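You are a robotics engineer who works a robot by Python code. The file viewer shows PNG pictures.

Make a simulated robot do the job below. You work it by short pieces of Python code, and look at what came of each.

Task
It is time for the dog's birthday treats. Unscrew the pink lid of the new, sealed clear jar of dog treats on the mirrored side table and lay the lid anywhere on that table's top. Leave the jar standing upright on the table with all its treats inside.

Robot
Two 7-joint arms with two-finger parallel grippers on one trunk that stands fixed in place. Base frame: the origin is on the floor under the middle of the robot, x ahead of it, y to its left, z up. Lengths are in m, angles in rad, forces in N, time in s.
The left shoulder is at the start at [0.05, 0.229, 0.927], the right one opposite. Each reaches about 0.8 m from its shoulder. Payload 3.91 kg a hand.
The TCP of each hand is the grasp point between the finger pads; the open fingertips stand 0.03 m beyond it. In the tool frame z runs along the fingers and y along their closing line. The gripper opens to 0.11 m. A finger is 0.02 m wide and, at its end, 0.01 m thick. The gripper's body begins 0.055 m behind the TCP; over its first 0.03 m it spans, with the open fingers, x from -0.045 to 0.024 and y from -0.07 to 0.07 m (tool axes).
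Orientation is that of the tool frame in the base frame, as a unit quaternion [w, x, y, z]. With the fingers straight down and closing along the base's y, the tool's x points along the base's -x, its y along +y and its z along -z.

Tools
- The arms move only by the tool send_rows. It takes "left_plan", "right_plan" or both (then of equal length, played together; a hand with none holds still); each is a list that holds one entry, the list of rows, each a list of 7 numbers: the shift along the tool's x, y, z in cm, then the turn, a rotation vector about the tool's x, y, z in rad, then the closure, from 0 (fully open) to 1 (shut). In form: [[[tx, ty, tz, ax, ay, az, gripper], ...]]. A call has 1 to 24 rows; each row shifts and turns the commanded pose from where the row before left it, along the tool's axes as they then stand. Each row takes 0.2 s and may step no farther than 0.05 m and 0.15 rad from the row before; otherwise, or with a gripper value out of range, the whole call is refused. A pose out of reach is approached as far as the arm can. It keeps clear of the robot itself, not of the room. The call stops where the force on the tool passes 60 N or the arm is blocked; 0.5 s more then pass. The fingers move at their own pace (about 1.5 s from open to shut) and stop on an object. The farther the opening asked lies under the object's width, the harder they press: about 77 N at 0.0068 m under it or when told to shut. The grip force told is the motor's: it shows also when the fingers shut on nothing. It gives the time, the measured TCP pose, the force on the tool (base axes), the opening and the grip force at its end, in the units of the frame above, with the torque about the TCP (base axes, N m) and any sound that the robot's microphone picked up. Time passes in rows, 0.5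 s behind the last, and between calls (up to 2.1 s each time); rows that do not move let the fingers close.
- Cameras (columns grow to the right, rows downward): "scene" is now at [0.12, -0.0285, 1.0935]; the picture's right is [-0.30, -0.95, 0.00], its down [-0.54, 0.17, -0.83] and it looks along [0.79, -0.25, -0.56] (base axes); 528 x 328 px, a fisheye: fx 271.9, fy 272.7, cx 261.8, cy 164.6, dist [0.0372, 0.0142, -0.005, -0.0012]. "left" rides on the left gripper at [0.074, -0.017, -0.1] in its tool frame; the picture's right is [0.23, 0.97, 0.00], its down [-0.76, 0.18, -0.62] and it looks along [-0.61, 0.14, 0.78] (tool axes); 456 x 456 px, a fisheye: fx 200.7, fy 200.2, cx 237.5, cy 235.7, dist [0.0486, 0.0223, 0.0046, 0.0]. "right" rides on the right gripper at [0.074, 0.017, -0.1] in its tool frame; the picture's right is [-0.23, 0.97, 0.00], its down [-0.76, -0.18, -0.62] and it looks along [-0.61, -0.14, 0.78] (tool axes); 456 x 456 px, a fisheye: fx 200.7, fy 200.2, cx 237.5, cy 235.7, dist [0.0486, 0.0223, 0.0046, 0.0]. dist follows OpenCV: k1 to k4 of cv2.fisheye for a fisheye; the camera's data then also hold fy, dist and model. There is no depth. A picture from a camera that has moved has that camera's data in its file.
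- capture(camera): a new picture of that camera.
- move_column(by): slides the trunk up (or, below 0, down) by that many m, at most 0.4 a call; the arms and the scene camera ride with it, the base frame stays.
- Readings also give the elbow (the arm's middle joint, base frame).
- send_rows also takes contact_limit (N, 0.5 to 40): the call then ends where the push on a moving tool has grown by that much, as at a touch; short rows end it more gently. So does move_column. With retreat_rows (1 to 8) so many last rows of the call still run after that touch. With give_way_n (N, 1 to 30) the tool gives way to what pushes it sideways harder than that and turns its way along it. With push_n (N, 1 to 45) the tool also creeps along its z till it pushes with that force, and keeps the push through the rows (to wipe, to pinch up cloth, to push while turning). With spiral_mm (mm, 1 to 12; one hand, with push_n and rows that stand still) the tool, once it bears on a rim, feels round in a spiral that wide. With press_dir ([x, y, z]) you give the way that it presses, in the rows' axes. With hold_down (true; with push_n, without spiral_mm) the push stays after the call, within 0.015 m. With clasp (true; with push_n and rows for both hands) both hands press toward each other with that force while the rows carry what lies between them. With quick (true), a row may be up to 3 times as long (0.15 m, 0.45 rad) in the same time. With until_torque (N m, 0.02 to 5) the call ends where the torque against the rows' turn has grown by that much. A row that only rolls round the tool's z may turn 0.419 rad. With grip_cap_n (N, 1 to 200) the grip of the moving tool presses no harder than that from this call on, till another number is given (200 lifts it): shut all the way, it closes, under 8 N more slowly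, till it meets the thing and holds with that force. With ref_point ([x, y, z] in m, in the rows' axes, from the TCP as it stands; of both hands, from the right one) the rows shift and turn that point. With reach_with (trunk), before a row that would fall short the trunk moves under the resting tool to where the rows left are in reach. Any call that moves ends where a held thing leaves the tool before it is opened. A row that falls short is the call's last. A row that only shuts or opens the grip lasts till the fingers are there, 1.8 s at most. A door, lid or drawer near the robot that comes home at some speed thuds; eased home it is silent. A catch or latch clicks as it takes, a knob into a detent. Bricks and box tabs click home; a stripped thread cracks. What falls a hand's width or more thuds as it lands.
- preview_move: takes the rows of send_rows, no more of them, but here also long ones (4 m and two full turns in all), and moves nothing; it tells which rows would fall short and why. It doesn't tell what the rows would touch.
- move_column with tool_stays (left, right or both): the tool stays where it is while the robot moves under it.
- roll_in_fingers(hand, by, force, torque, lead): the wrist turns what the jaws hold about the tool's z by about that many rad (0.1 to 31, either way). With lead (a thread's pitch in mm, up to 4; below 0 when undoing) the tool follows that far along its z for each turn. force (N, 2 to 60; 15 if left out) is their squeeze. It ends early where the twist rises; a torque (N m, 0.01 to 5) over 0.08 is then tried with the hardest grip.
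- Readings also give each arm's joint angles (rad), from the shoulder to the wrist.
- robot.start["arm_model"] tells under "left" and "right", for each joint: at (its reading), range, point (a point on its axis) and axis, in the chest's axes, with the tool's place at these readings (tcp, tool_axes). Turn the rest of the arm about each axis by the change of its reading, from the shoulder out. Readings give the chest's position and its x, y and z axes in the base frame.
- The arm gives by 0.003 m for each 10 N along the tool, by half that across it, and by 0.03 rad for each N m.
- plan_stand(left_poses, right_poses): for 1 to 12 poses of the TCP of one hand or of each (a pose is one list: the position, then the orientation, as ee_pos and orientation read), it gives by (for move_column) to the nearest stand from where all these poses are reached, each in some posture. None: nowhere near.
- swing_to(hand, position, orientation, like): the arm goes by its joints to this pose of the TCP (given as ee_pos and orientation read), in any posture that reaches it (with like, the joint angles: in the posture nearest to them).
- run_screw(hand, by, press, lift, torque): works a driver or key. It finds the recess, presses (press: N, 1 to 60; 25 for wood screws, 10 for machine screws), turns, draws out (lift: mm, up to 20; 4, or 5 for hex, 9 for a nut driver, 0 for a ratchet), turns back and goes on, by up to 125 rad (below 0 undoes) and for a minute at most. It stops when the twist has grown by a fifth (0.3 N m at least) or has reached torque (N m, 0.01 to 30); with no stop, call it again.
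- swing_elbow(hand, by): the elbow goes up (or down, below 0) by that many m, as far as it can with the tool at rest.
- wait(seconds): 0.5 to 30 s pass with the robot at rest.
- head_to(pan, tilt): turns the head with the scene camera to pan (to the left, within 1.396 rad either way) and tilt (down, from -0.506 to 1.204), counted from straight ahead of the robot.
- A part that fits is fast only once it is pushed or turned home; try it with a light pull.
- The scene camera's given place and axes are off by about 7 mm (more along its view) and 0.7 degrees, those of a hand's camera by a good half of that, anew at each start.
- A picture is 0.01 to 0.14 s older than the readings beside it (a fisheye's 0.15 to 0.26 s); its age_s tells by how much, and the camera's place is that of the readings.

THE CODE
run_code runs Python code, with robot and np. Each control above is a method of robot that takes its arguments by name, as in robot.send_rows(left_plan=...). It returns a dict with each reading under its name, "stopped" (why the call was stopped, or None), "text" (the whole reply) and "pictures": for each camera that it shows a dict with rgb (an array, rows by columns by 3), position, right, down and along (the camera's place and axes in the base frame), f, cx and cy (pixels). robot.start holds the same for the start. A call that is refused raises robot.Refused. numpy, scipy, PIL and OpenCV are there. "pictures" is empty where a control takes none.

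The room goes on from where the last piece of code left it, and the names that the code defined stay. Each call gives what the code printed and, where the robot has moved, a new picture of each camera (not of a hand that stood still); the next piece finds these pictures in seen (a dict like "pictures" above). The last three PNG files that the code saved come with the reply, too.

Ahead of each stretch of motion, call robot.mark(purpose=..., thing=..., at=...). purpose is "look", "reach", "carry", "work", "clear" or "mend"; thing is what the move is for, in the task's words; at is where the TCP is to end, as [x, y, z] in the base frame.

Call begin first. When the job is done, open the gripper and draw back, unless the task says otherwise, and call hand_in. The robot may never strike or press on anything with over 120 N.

Request:
begin()

```text
The code runs in /workdir/runs/start0.
time: 0.0
left_ee_pos: [0.4142, -0.0442, 0.8063]
left_orientation: [0.0, 0.0, 1.0, -0.001]
left_wrist_force: [-0.4, 0.0, -0.2]
left_ft_torque: [-0.01, -0.01, 0.01]
left_finger_gap: 0.1099
left_grasp_force: 0.2
left_joint angles: [1.367, 0.044, -1.112, 1.569, 1.344, -2.011, 1.428]
left_elbow: [0.3536, 0.2248, 0.8745]
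right_ee_pos: [0.2989, -0.4082, 0.8229]
right_orientation: [0.0, 0.0, 1.0, 0.0]
right_wrist_force: [-0.6, -0.2, 0.4]
right_ft_torque: [0.02, 0.05, -0.01]
right_finger_gap: 0.1098
right_grasp_force: 0.1
right_joint angles: [0.363, 2.046, -0.326, 2.178, 1.979, -1.382, 0.405]
right_elbow: [0.016, -0.5102, 1.0628]
trunk travel left (down, up): [-0.147, 0.356]
chest position: [-0.0001, -0.0002, 0.927]
chest axes: [[1.0, -0.0002, 0.0], [0.0002, 1.0, 0.0], [0.0, 0.0, 1.0]]
head pan, tilt: [-0.304, 0.6]
at 0 s; pictures: scene, right, left
```

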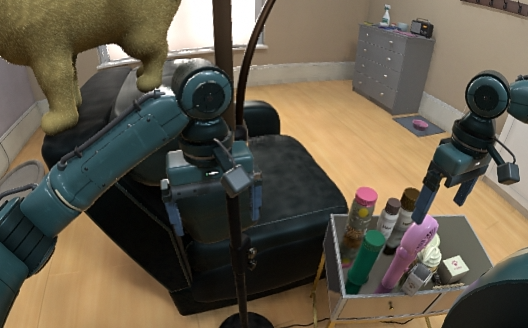

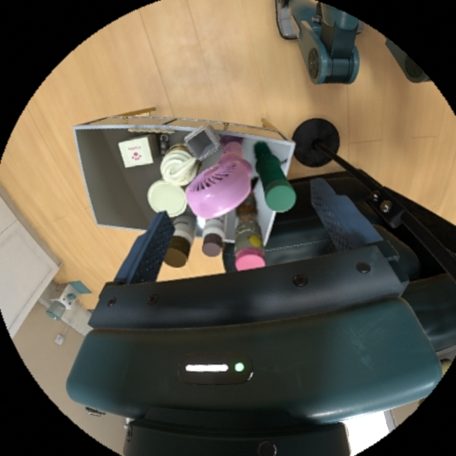

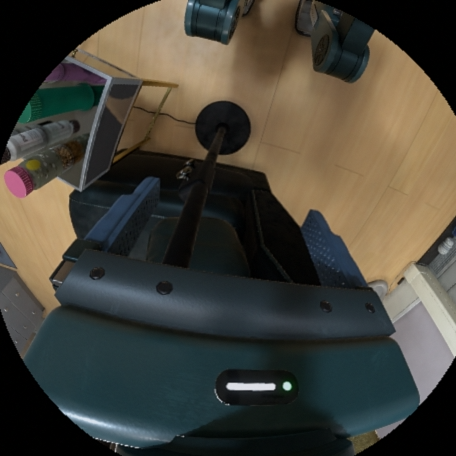

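```python
import cv2, json
from PIL import Image
S=robot.start
print(S.keys())
for k,v in S['pictures'].items():
    print(k,{a:(b if a!='rgb' else b.shape) for a,b in v.items()})
print(S['arm_model'])
def big(p,name,box=None,s=3):
    im=p['rgb']
    if box is not None:
        x0,y0,x1,y1=box; im=im[y0:y1,x0:x1]
    im=cv2.resize(im,None,fx=s,fy=s,interpolation=cv2.INTER_CUBIC)
    Image.fromarray(im).save(name)
P0=S['pictures']
big(P0['scene'],'a.png',(300,160,500,328),6)
big(P0['right'],'b.png',(60,90,330,300),5)
big(P0['left'],'c.png',(0,30,230,260),5)
```

```text
dict_keys(['stopped', 'text', 'time', 'left_ee_pos', 'left_orientation', 'left_wrist_force', 'left_ft_torque', 'left_finger_gap', 'left_grasp_force', 'left_joint angles', 'left_elbow', 'right_ee_pos', 'right_orientation', 'right_wrist_force', 'right_ft_torque', 'right_finger_gap', 'right_grasp_force', 'right_joint angles', 'right_elbow', 'trunk travel left (down, up)', 'chest position', 'chest axes', 'head pan, tilt', 'pictures', 'arm_model'])
scene {'position': array([ 0.12  , -0.0285,  1.0935]), 'right': array([-0.2997, -0.954 ,  0.    ]), 'down': array([-0.539 ,  0.1693, -0.8251]), 'along': array([ 0.7872, -0.2473, -0.565 ]), 'f': 271.9, 'cx': 261.8, 'cy': 164.6, 'fy': 272.7, 'dist': array([ 0.0372,  0.0142, -0.005 , -0.0012]), 'model': 'fisheye', 'age_s': 0.189, 'rgb': (328, 528, 3)}
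right {'position': array([ 0.2245, -0.3908,  0.9233]), 'right': array([ 2.262e-01,  9.740e-01, -5.000e-04]), 'down': array([ 0.762 , -0.1766,  0.6231]), 'along': array([ 0.6069, -0.1413, -0.7822]), 'f': 200.7, 'cx': 237.5, 'cy': 235.7, 'fy': 200.2, 'dist': array([0.0486, 0.0223, 0.0046, 0.    ]), 'model': 'fisheye', 'age_s': 0.209, 'rgb': (456, 456, 3)}
left {'position': array([ 0.3402, -0.0608,  0.906 ]), 'right': array([-2.260e-01,  9.741e-01, -7.000e-04]), 'down': array([0.7619, 0.1772, 0.623 ]), 'along': array([ 0.6071,  0.1403, -0.7821]), 'f': 200.7, 'cx': 237.5, 'cy': 235.7, 'fy': 200.2, 'dist': array([0.0486, 0.0223, 0.0046, 0.    ]), 'model': 'fisheye', 'age_s': 0.2, 'rgb': (456, 456, 3)}
{'left': {'at': [1.36677, 0.04363, -1.1123, 1.56923, 1.3446, -2.0101, 1.42698], 'range': [[-1.15192, 2.96706], [-0.40143, 2.56563], [-2.56563, 2.56563], [0.03491, 2.51327], [-2.86234, 2.86234], [-2.00713, 2.00713], [-3.00197, 3.00197]], 'point': [[0.05, 0.1646, 0.0], [0.05, 0.229, 0.0], [0.141, 0.2331, -0.0188], [0.3558, 0.2246, -0.0542], [0.3878, 0.1395, -0.0175], [0.4143, -0.0432, 0.0693], [0.4143, -0.0432, 0.0143]], 'axis': [[0.0, -1.0, 0.0], [0.2026, 0.0, 0.9793], [-0.9783, -0.0437, 0.2024], [-0.1627, -0.4422, -0.882], [-0.1295, 0.8958, -0.4252], [-0.9897, -0.1431, 0.0], [0.0, 0.0, 1.0]], 'slides': [False, False, False, False, False, False, False], 'tcp': [0.4143, -0.0432, -0.1207], 'tool_axes': [[-1.0, 0.0002, 0.0], [0.0002, 1.0, 0.0], [0.0, 0.0, -1.0]]}, 'right': {'at': [0.3625, 2.04483, -0.3269, 2.17765, 1.97885, -1.38265, 0.40439], 'range': [[-1.15192, 2.96706], [-0.40143, 2.56563], [-2.56563, 2.56563], [0.03491, 2.51327], [-2.86234, 2.86234], [-2.00713, 2.00713], [-3.00197, 3.00197]], 'point': [[0.05, -0.1646, 0.0], [0.05, -0.229, 0.0], [0.0349, -0.3117, 0.0397], [0.0196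, -0.5078, 0.1337], [0.1148, -0.4869, 0.1235], [0.299, -0.4079, 0.0854], [0.299, -0.4079, 0.0304]], 'axis': [[0.0, -1.0, 0.0], [-0.935, 0.0, -0.3546], [-0.1619, -0.8897, 0.4268], [0.0015, 0.4323, 0.9017], [0.9029, 0.387, -0.187], [0.394, -0.9191, 0.0], [0.0, 0.0, -1.0]], 'slides': [False, False, False, False, False, False, False], 'tcp': [0.299, -0.4079, -0.1046], 'tool_axes': [[-1.0, -0.0006, 0.0], [-0.0006, 1.0, 0.0], [0.0, 0.0, -1.0]]}}
at 0 s; pictures: a.png, b.png, c.png
```

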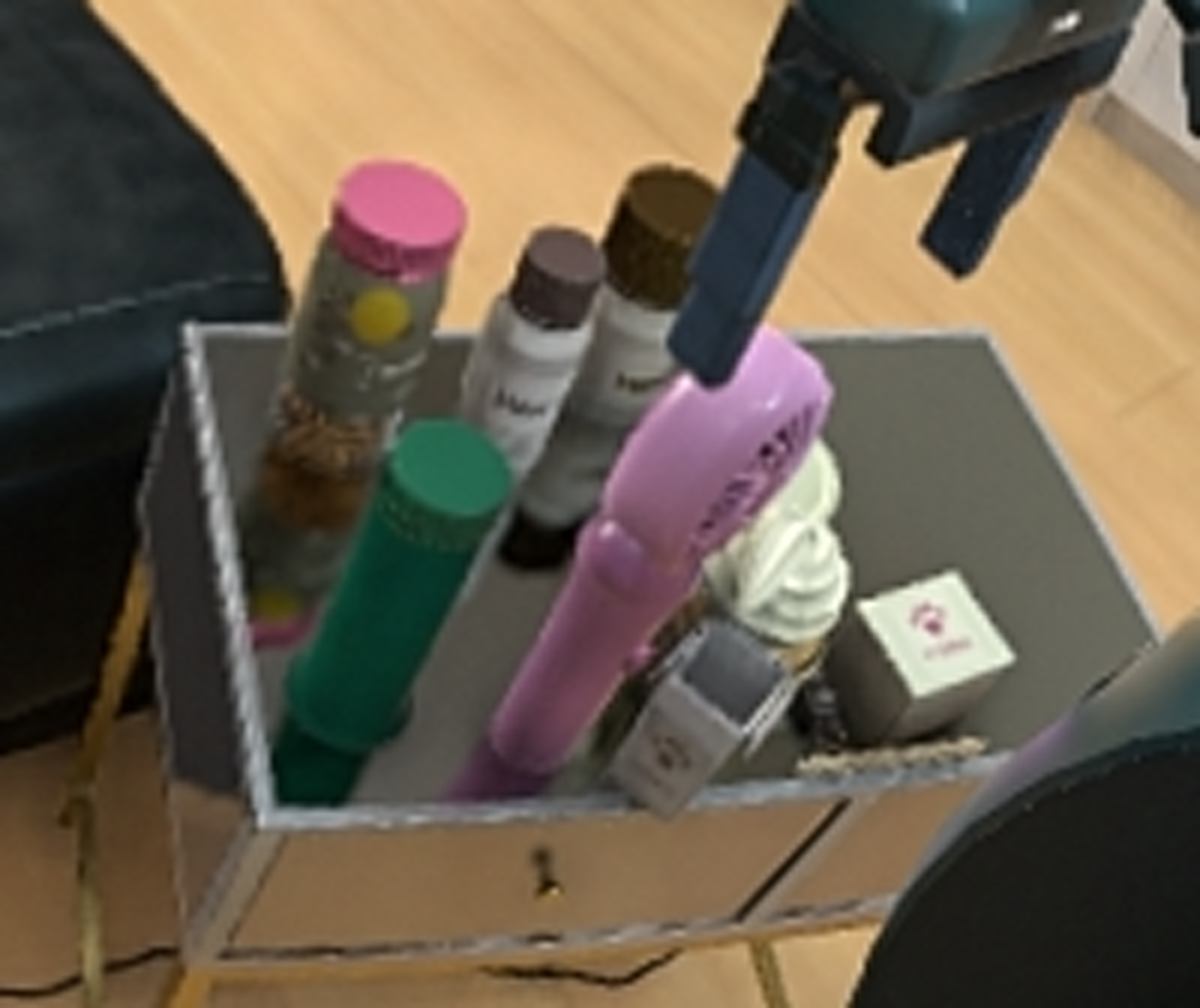

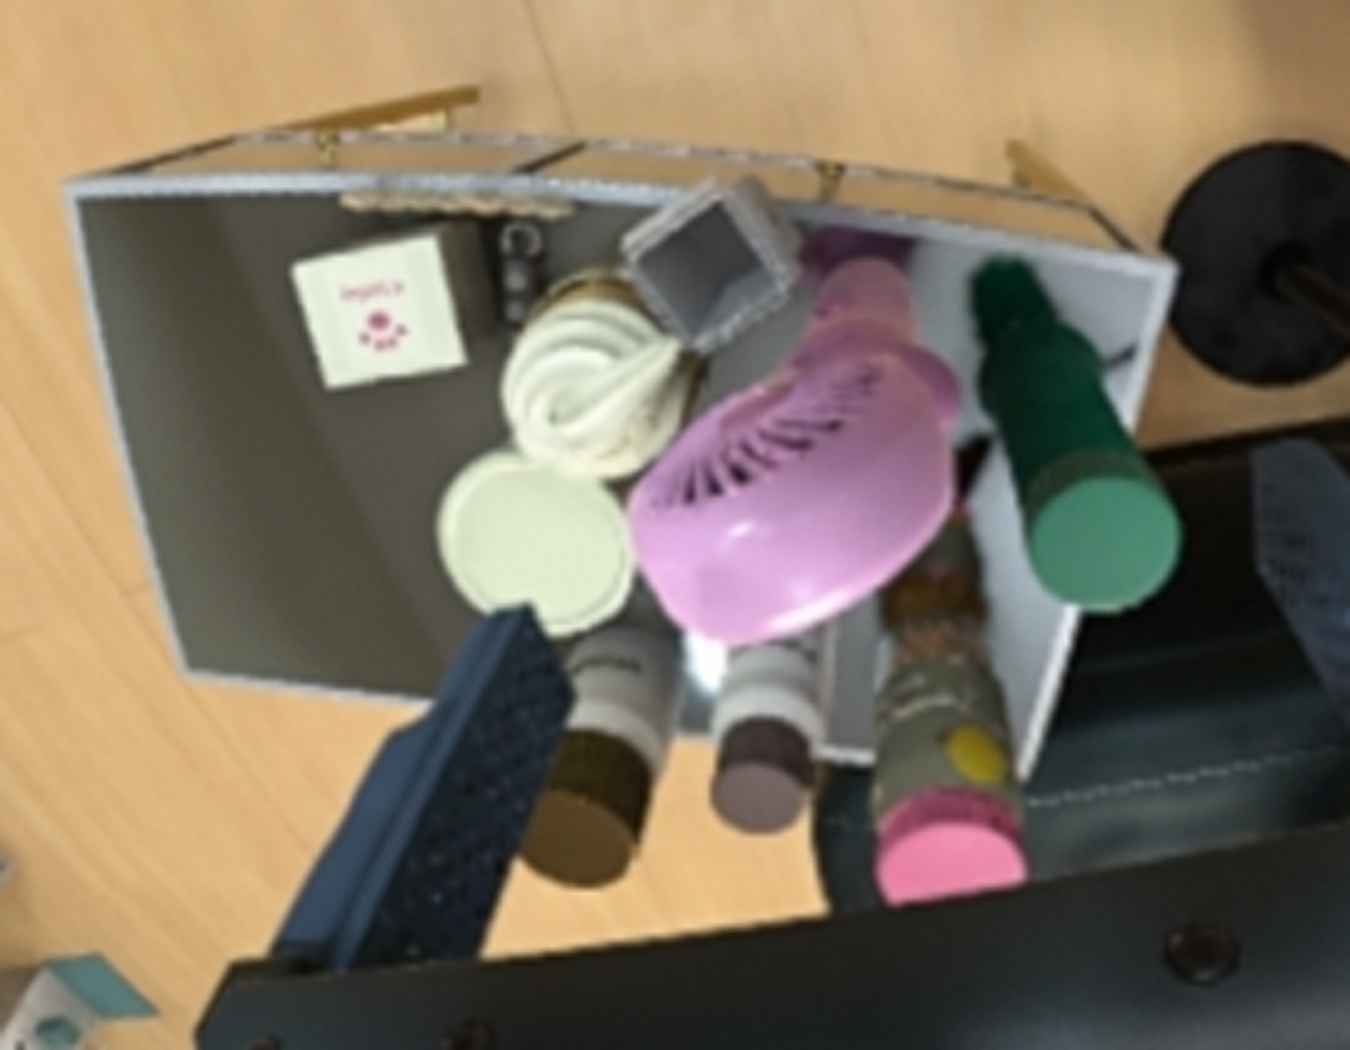

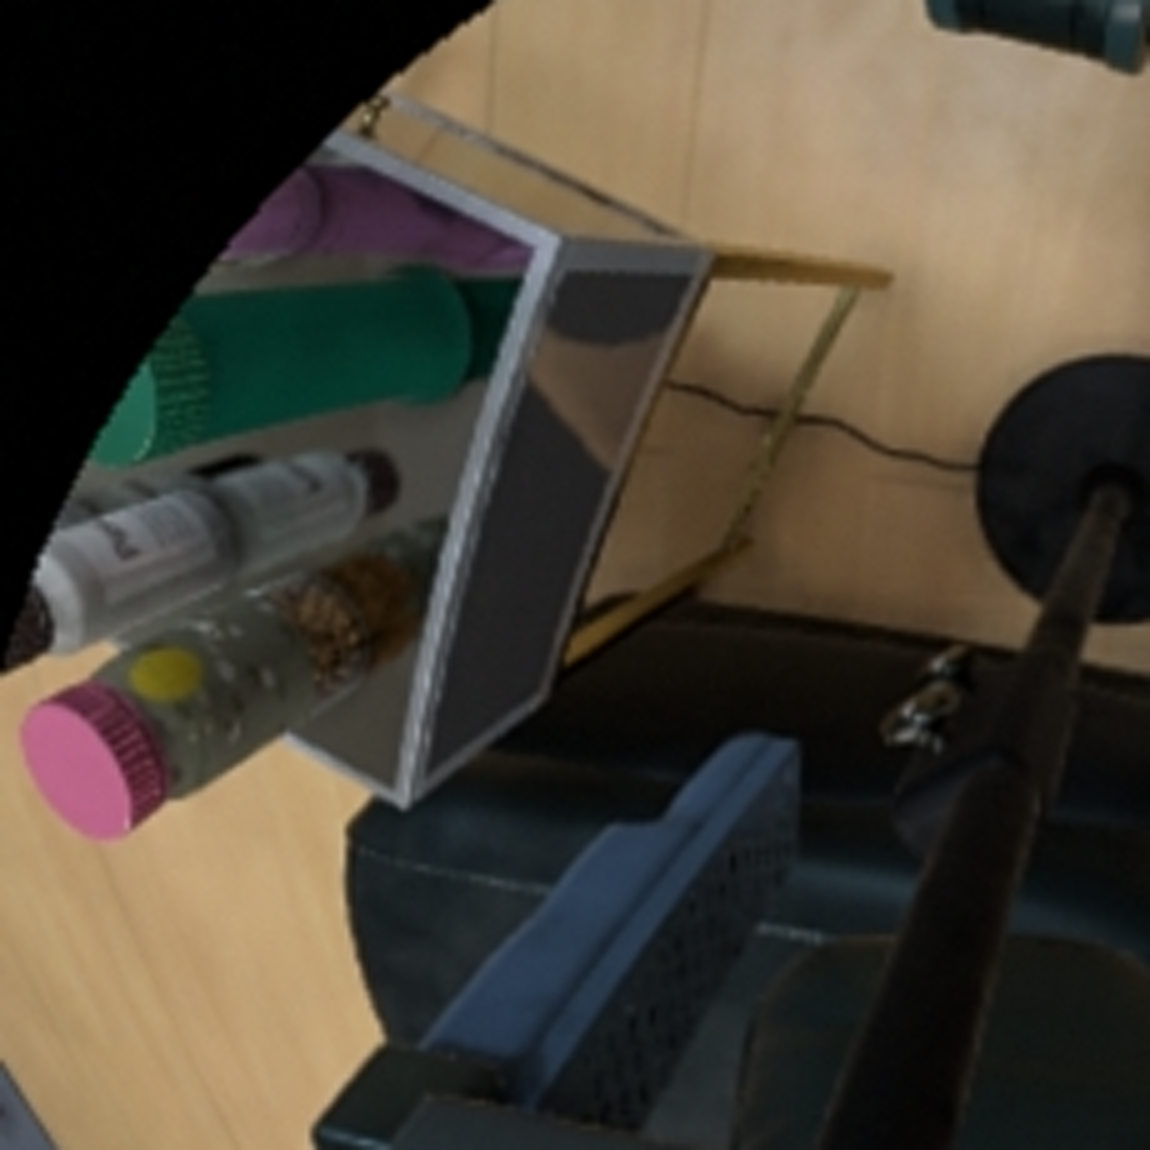

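```python
big(P0['scene'],'a.png',None,3)
big(P0['left'],'b.png',None,3)
big(P0['right'],'c.png',None,3)
def ray(p,u,v):
    K=np.array([[p['f'],0,p['cx']],[0,p['fy'],p['cy']],[0,0,1.]])
    x=(u-p['cx'])/p['f']; y=(v-p['cy'])/p['fy']
    td=np.hypot(x,y); k=p['dist']; t=td
    for _ in range(30):
        f=t*(1+k[0]*t**2+k[1]*t**4+k[2]*t**6+k[3]*t**8)-td
        df=1+3*k[0]*t**2+5*k[1]*t**4+7*k[2]*t**6+9*k[3]*t**8
        t-=f/df
    s=np.sin(t)/td if td>1e-9 else 1
    d=p['right']*x*s+p['down']*y*s+p['along']*np.cos(t)
    return np.array(p['position']),d/np.linalg.norm(d)
def proj(p,X):
    X=np.atleast_2d(X)-p['position']
    a=X@p['right'];b=X@p['down'];c=X@p['along']
    r=np.hypot(a,b); t=np.arctan2(r,c);k=p['dist']
    td=t*(1+k[0]*t**2+k[1]*t**4+k[2]*t**6+k[3]*t**8)
    s=td/np.maximum(r,1e-9)
    return np.stack([p['cx']+p['f']*a*s,p['cy']+p['fy']*b*s],1)
def tri(*obs):
    A=np.zeros((3,3));b=np.zeros(3);R=[]
    for p,u,v in obs:
        o,d=ray(p,u,v);M=np.eye(3)-np.outer(d,d);A+=M;b+=M@o;R.append((o,M))
    X=np.linalg.solve(A,b)
    return X.round(4),[round(float(np.linalg.norm(M@(X-o))),4) for o,M in R]
def onz(p,u,v,z):
    o,d=ray(p,u,v);return (o+d*(z-o[2])/d[2]).round(4)
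sc=lambda u,v:(P0['scene'],300+(u+.5)/6-.5,160+(v+.5)/6-.5)
rc=lambda u,v:(P0['right'],60+(u+.5)/5-.5,90+(v+.5)/5-.5)
lc=lambda u,v:(P0['left'],0+(u+.5)/5-.5,30+(v+.5)/5-.5)
print('lid',tri(sc(401,205),rc(952,872),lc(75,770)))
print('table FL',tri(sc(262,822),rc(1175,262),lc(555,238)))
print('table BL',tri(sc(187,326),rc(1035,778),lc(405,806)))
print('table BR',tri(sc(995,333),rc(185,675)))
print('green',tri(sc(450,467),rc(1103,540)))
print('mauve',tri(sc(565,256),rc(760,792)))
print('brown',tri(sc(672,202),rc(578,838)))
print('box',tri(sc(935,632),rc(380,312)))
print('yellow',tri(sc(380,316),rc(975,755),lc(165,675)))
```

```text
lid (array([ 0.5043, -0.4288,  0.665 ]), [0.0088, 0.0059, 0.0038])
table FL (array([ 0.3353, -0.2966,  0.5255]), [0.0097, 0.0072, 0.0028])
table BL (array([ 0.5878, -0.3937,  0.5278]), [0.009, 0.0059, 0.0034])
table BR (array([ 0.4027, -0.8175,  0.5434]), [0.0053, 0.0053])
green (array([ 0.3777, -0.3599,  0.665 ]), [0.0071, 0.0071])
mauve (array([ 0.4723, -0.4991,  0.64  ]), [0.0076, 0.0076])
brown (array([ 0.493 , -0.5918,  0.6265]), [0.0083, 0.0083])
box (array([ 0.2673, -0.5878,  0.5757]), [0.0066, 0.0066])
yellow (array([ 0.4822, -0.4136,  0.626 ]), [0.0087, 0.0062, 0.0032])
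at 0 s; pictures: a.png, b.png, c.png
```

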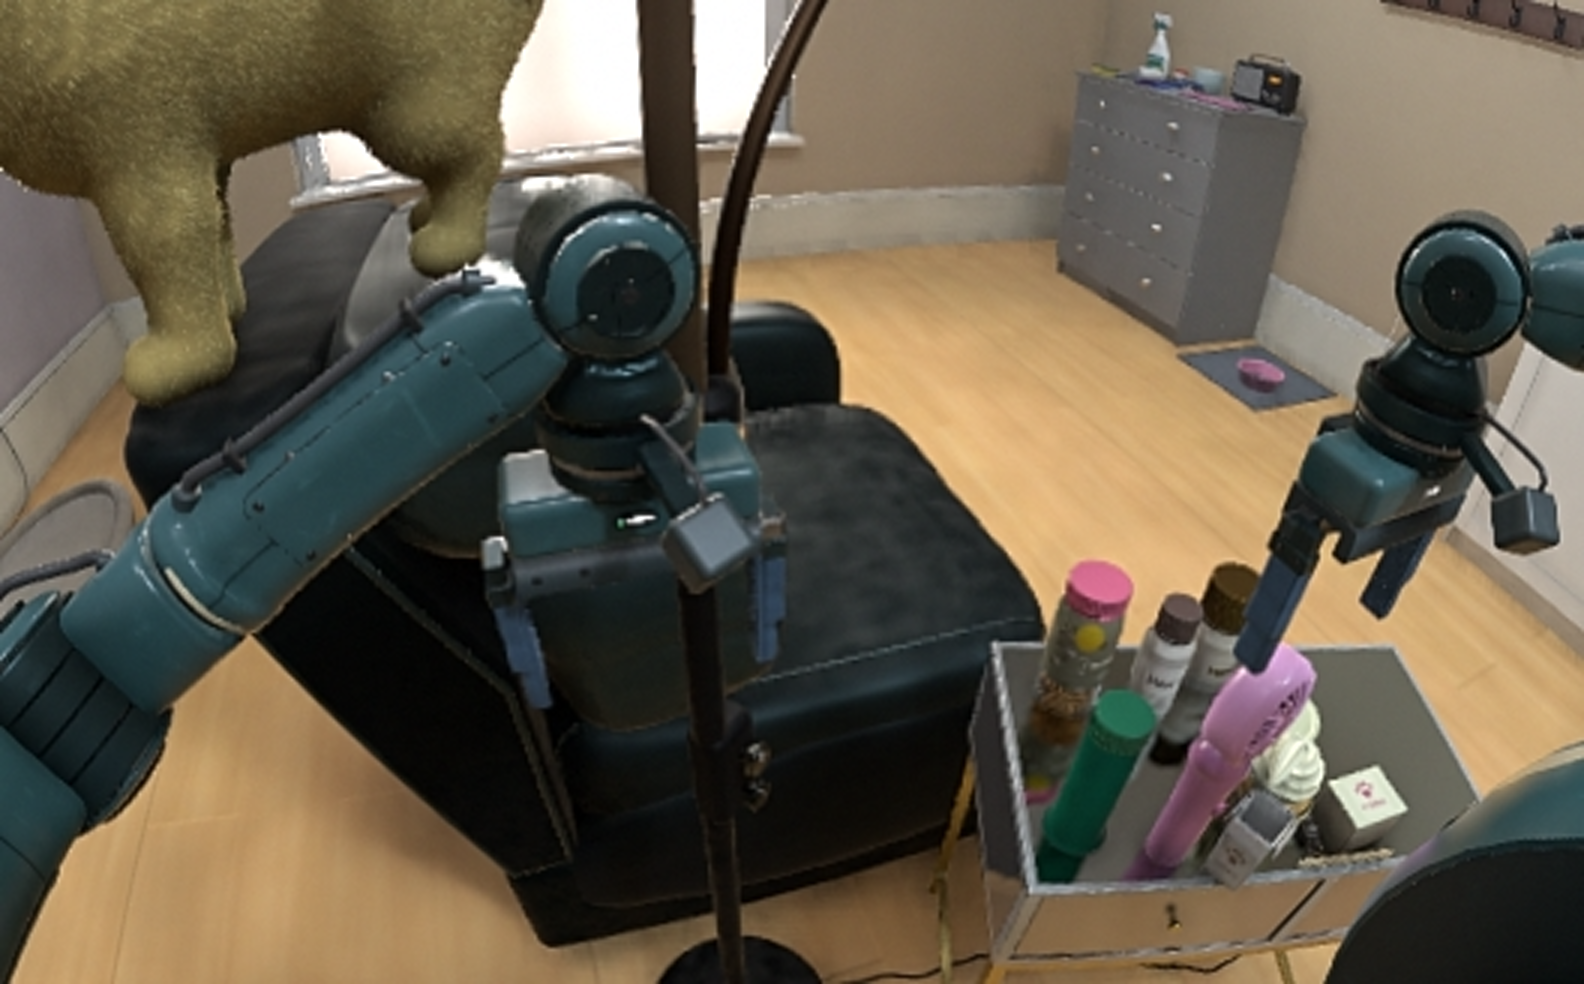

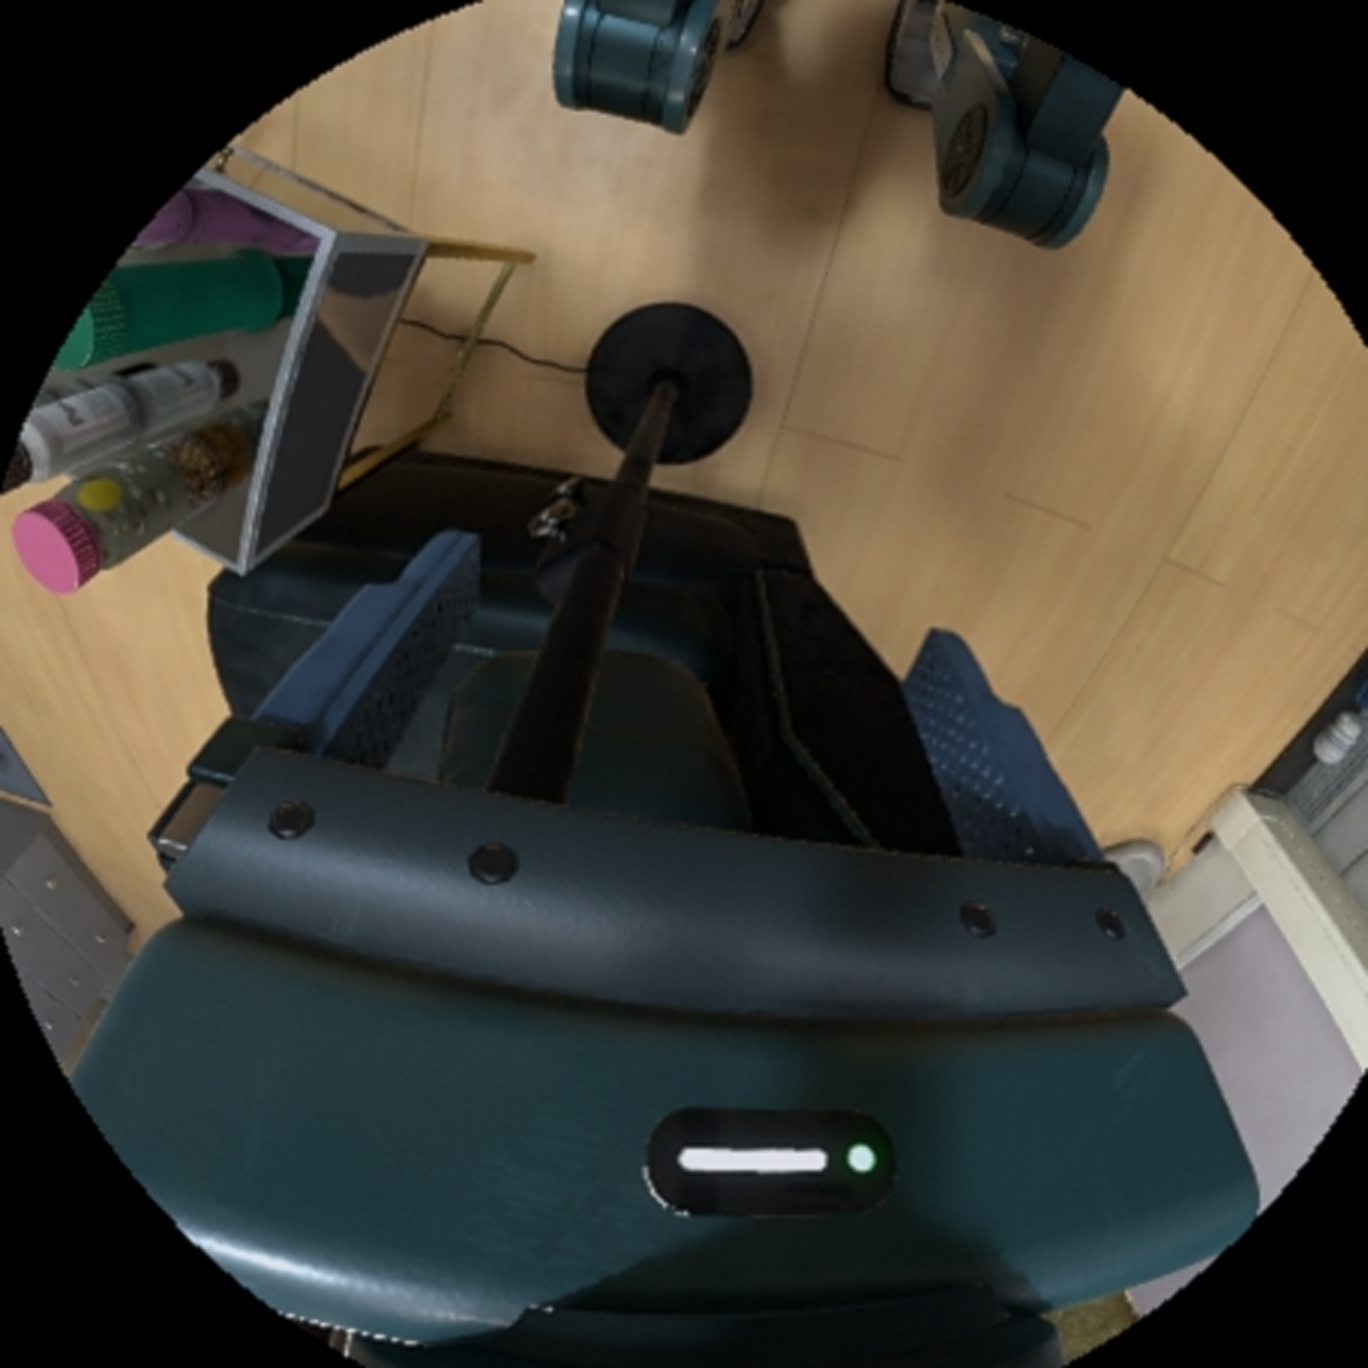

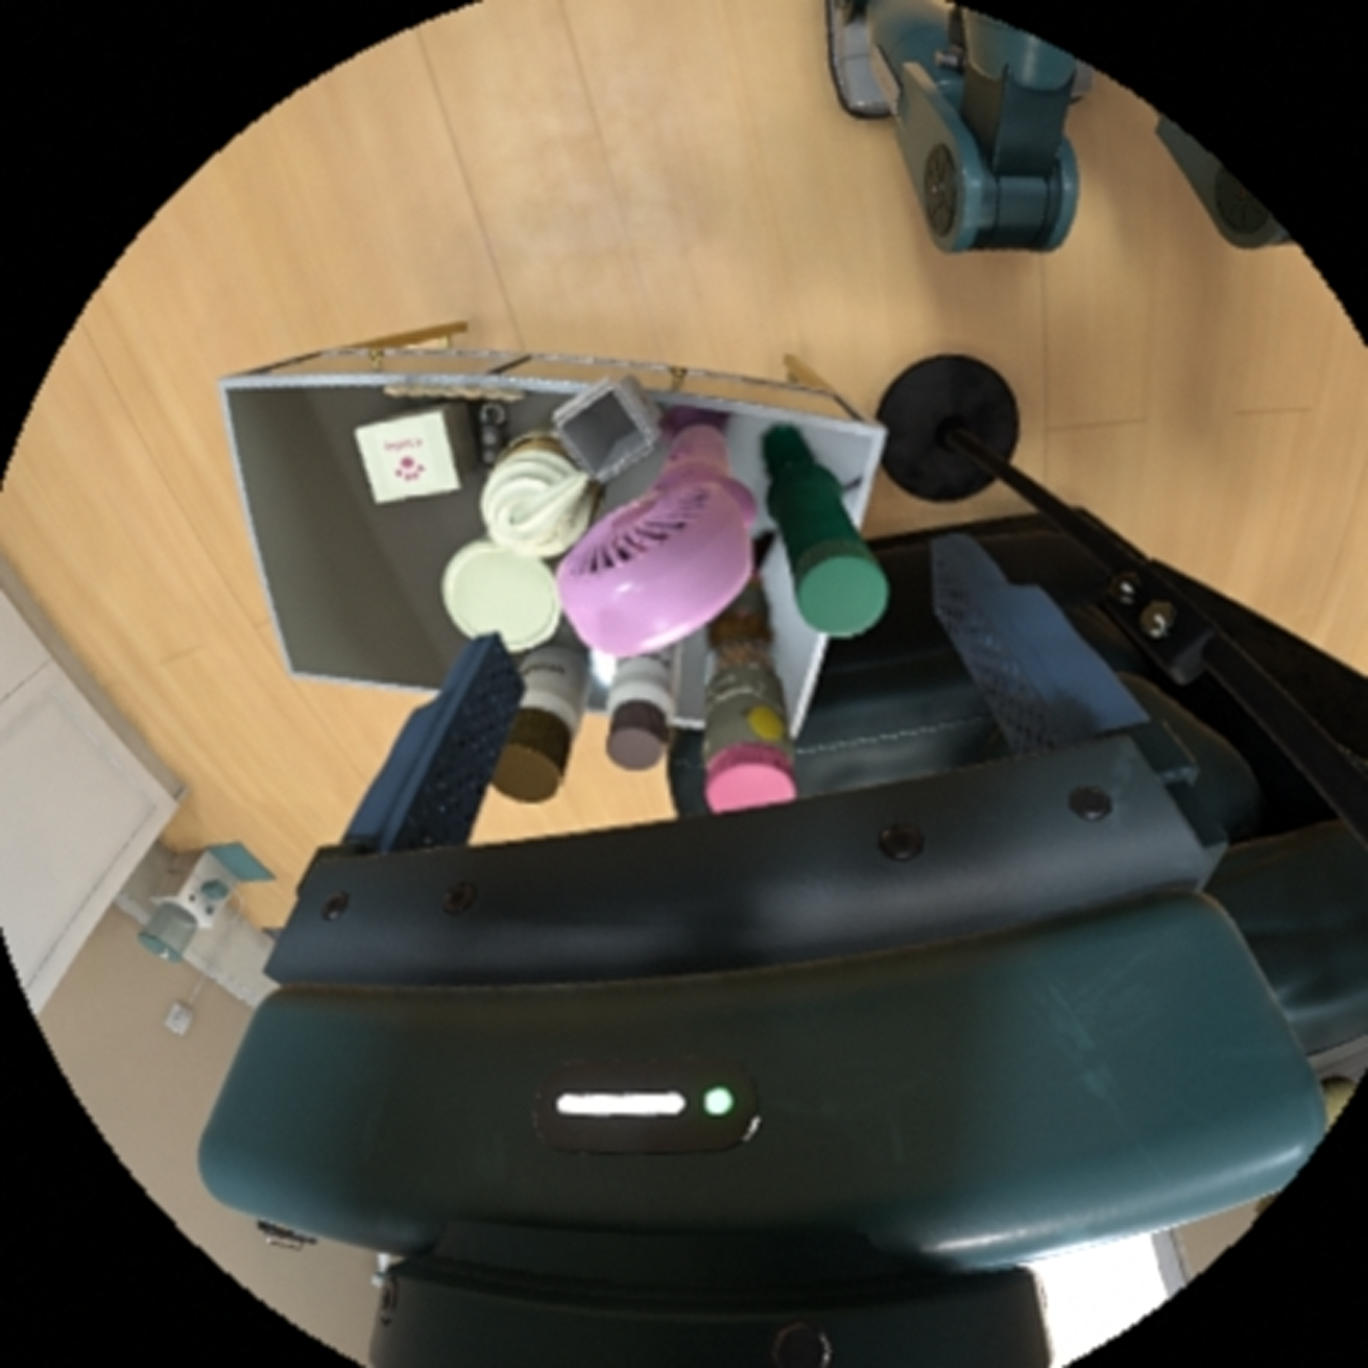

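```python
s3=lambda n,u,v:(P0[n],(u+.5)/3-.5,(v+.5)/3-.5)
print('lampbase',tri(s3('left',668,385),s3('right',950,432)))
print('lampknob',tri(s3('left',548,522),s3('right',1157,620),s3('scene',757,757)))
print('lampknob2',tri(s3('left',570,490),s3('right',1125,588),s3('scene',757,793)))
def overlay(p,pts,name,box=None,s=4,lines=()):
    im=p['rgb']; x0=y0=0
    if box is not None:
        x0,y0,x1,y1=box; im=im[y0:y1,x0:x1]
    im=cv2.resize(im,None,fx=s,fy=s,interpolation=cv2.INTER_CUBIC).copy()
    f=lambda X:((proj(p,X)-[x0,y0]+.5)*s-.5)
    if len(pts):
        for u,v in f(np.array(pts)): cv2.circle(im,(int(round(u)),int(round(v))),2,(255,0,0),-1)
    for L in lines:
        cv2.polylines(im,[np.round(f(np.array(L))).astype(np.int32)],False,(255,255,0),1)
    Image.fromarray(im).save(name)
def tips(pos):
    return [np.array(pos)+[dx,s*dy,-0.03] for dx in(-.01,.01) for s in(-1,1) for dy in(.055,.065)]
overlay(P0['scene'],tips(S['left_ee_pos']),'a.png',(150,160,290,260),9)
overlay(P0['scene'],tips(S['right_ee_pos']),'b.png',(390,150,500,240),10)
overlay(P0['left'],tips(S['left_ee_pos']),'c.png',(60,140,380,300),4)
```

```text
lampbase (array([ 0.4738, -0.0937,  0.0516]), [0.0005, 0.0005])
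lampknob (array([ 0.4734, -0.1209,  0.6027]), [0.0027, 0.0058, 0.0081])
lampknob2 (array([ 0.472 , -0.1197,  0.5562]), [0.0042, 0.0056, 0.0096])
at 0 s; pictures: a.png, b.png, c.png
```

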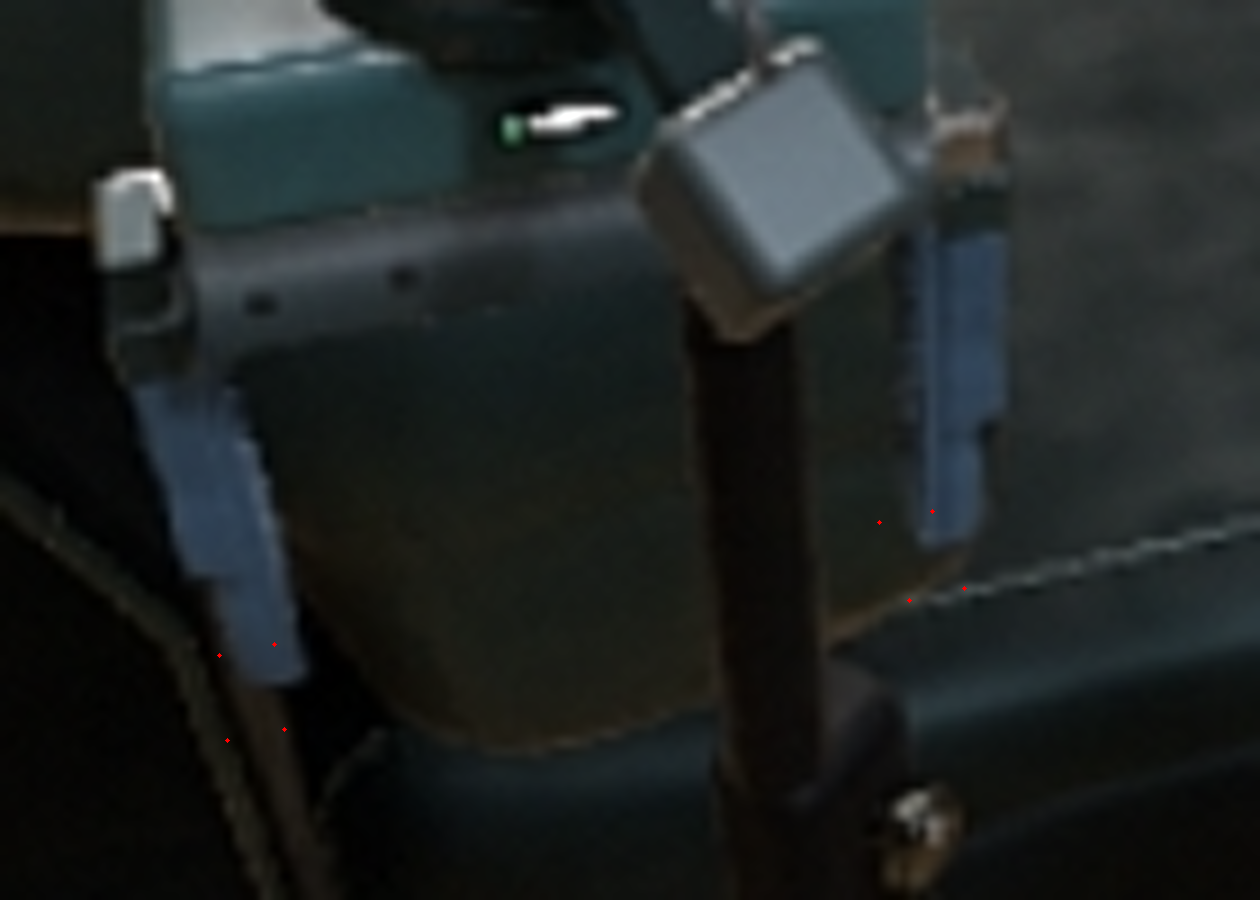

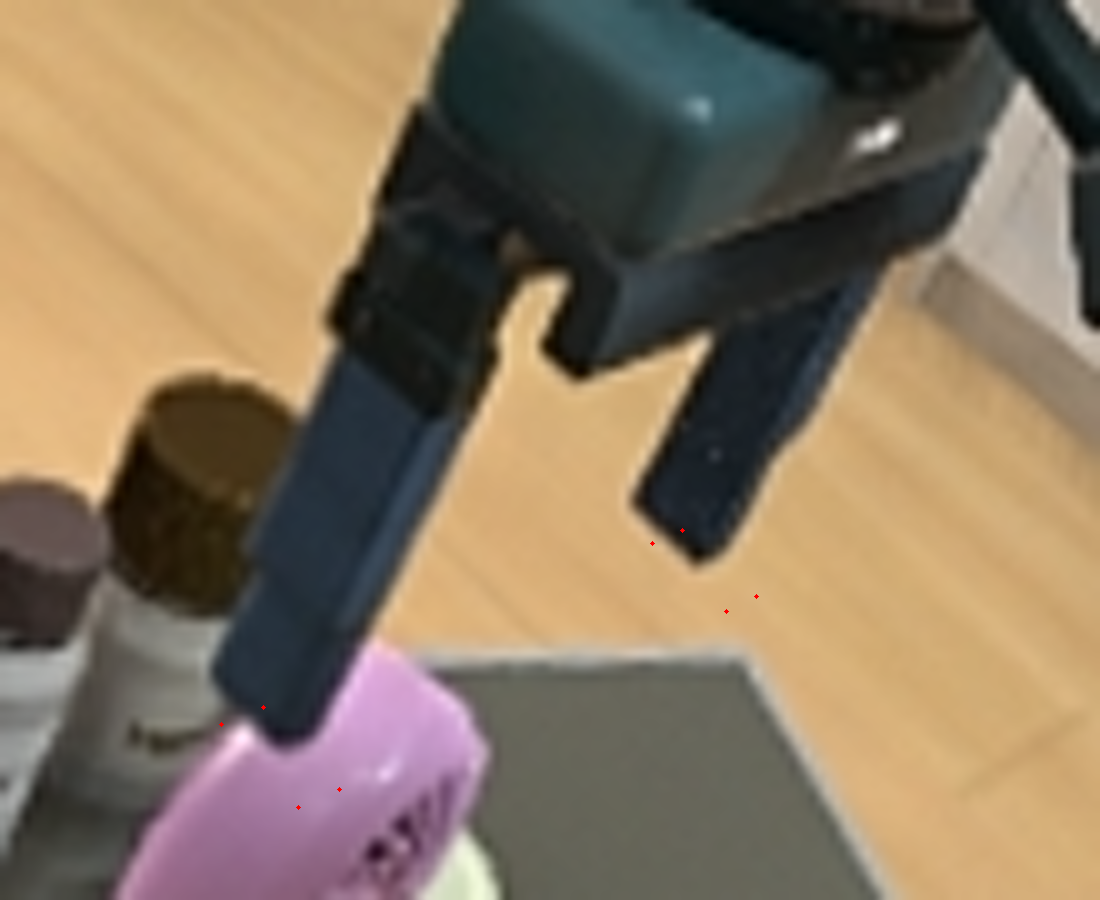

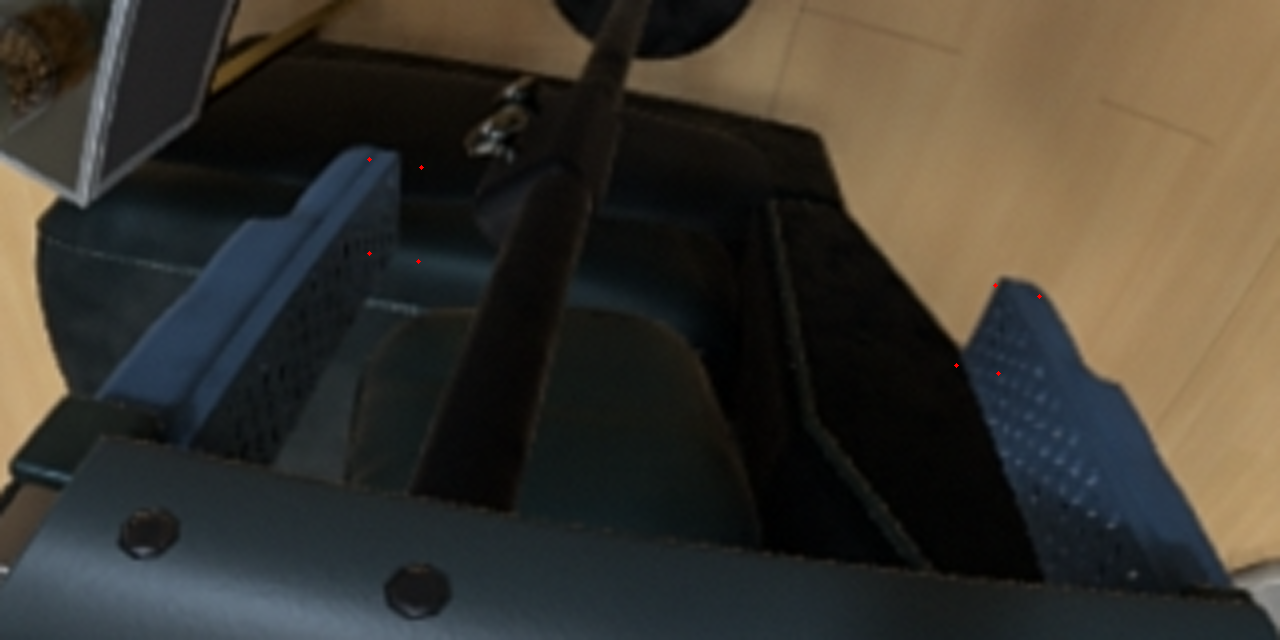

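```python
overlay(P0['right'],tips(S['right_ee_pos']),'c.png',(100,150,420,310),4)
def bright(p,g=0.5):
    q=dict(p); q['rgb']=(255*(p['rgb']/255.)**g).astype(np.uint8); return q
overlay(bright(P0['right']),tips(S['right_ee_pos']),'c.png',(100,150,420,310),5)
overlay(bright(P0['left']),tips(S['left_ee_pos']),'b.png',(60,140,380,300),5)
overlay(bright(P0['scene']),[],'a.png',(60,0,400,328),4)
```

```text
at 0 s; pictures: c.png, b.png, a.png
```

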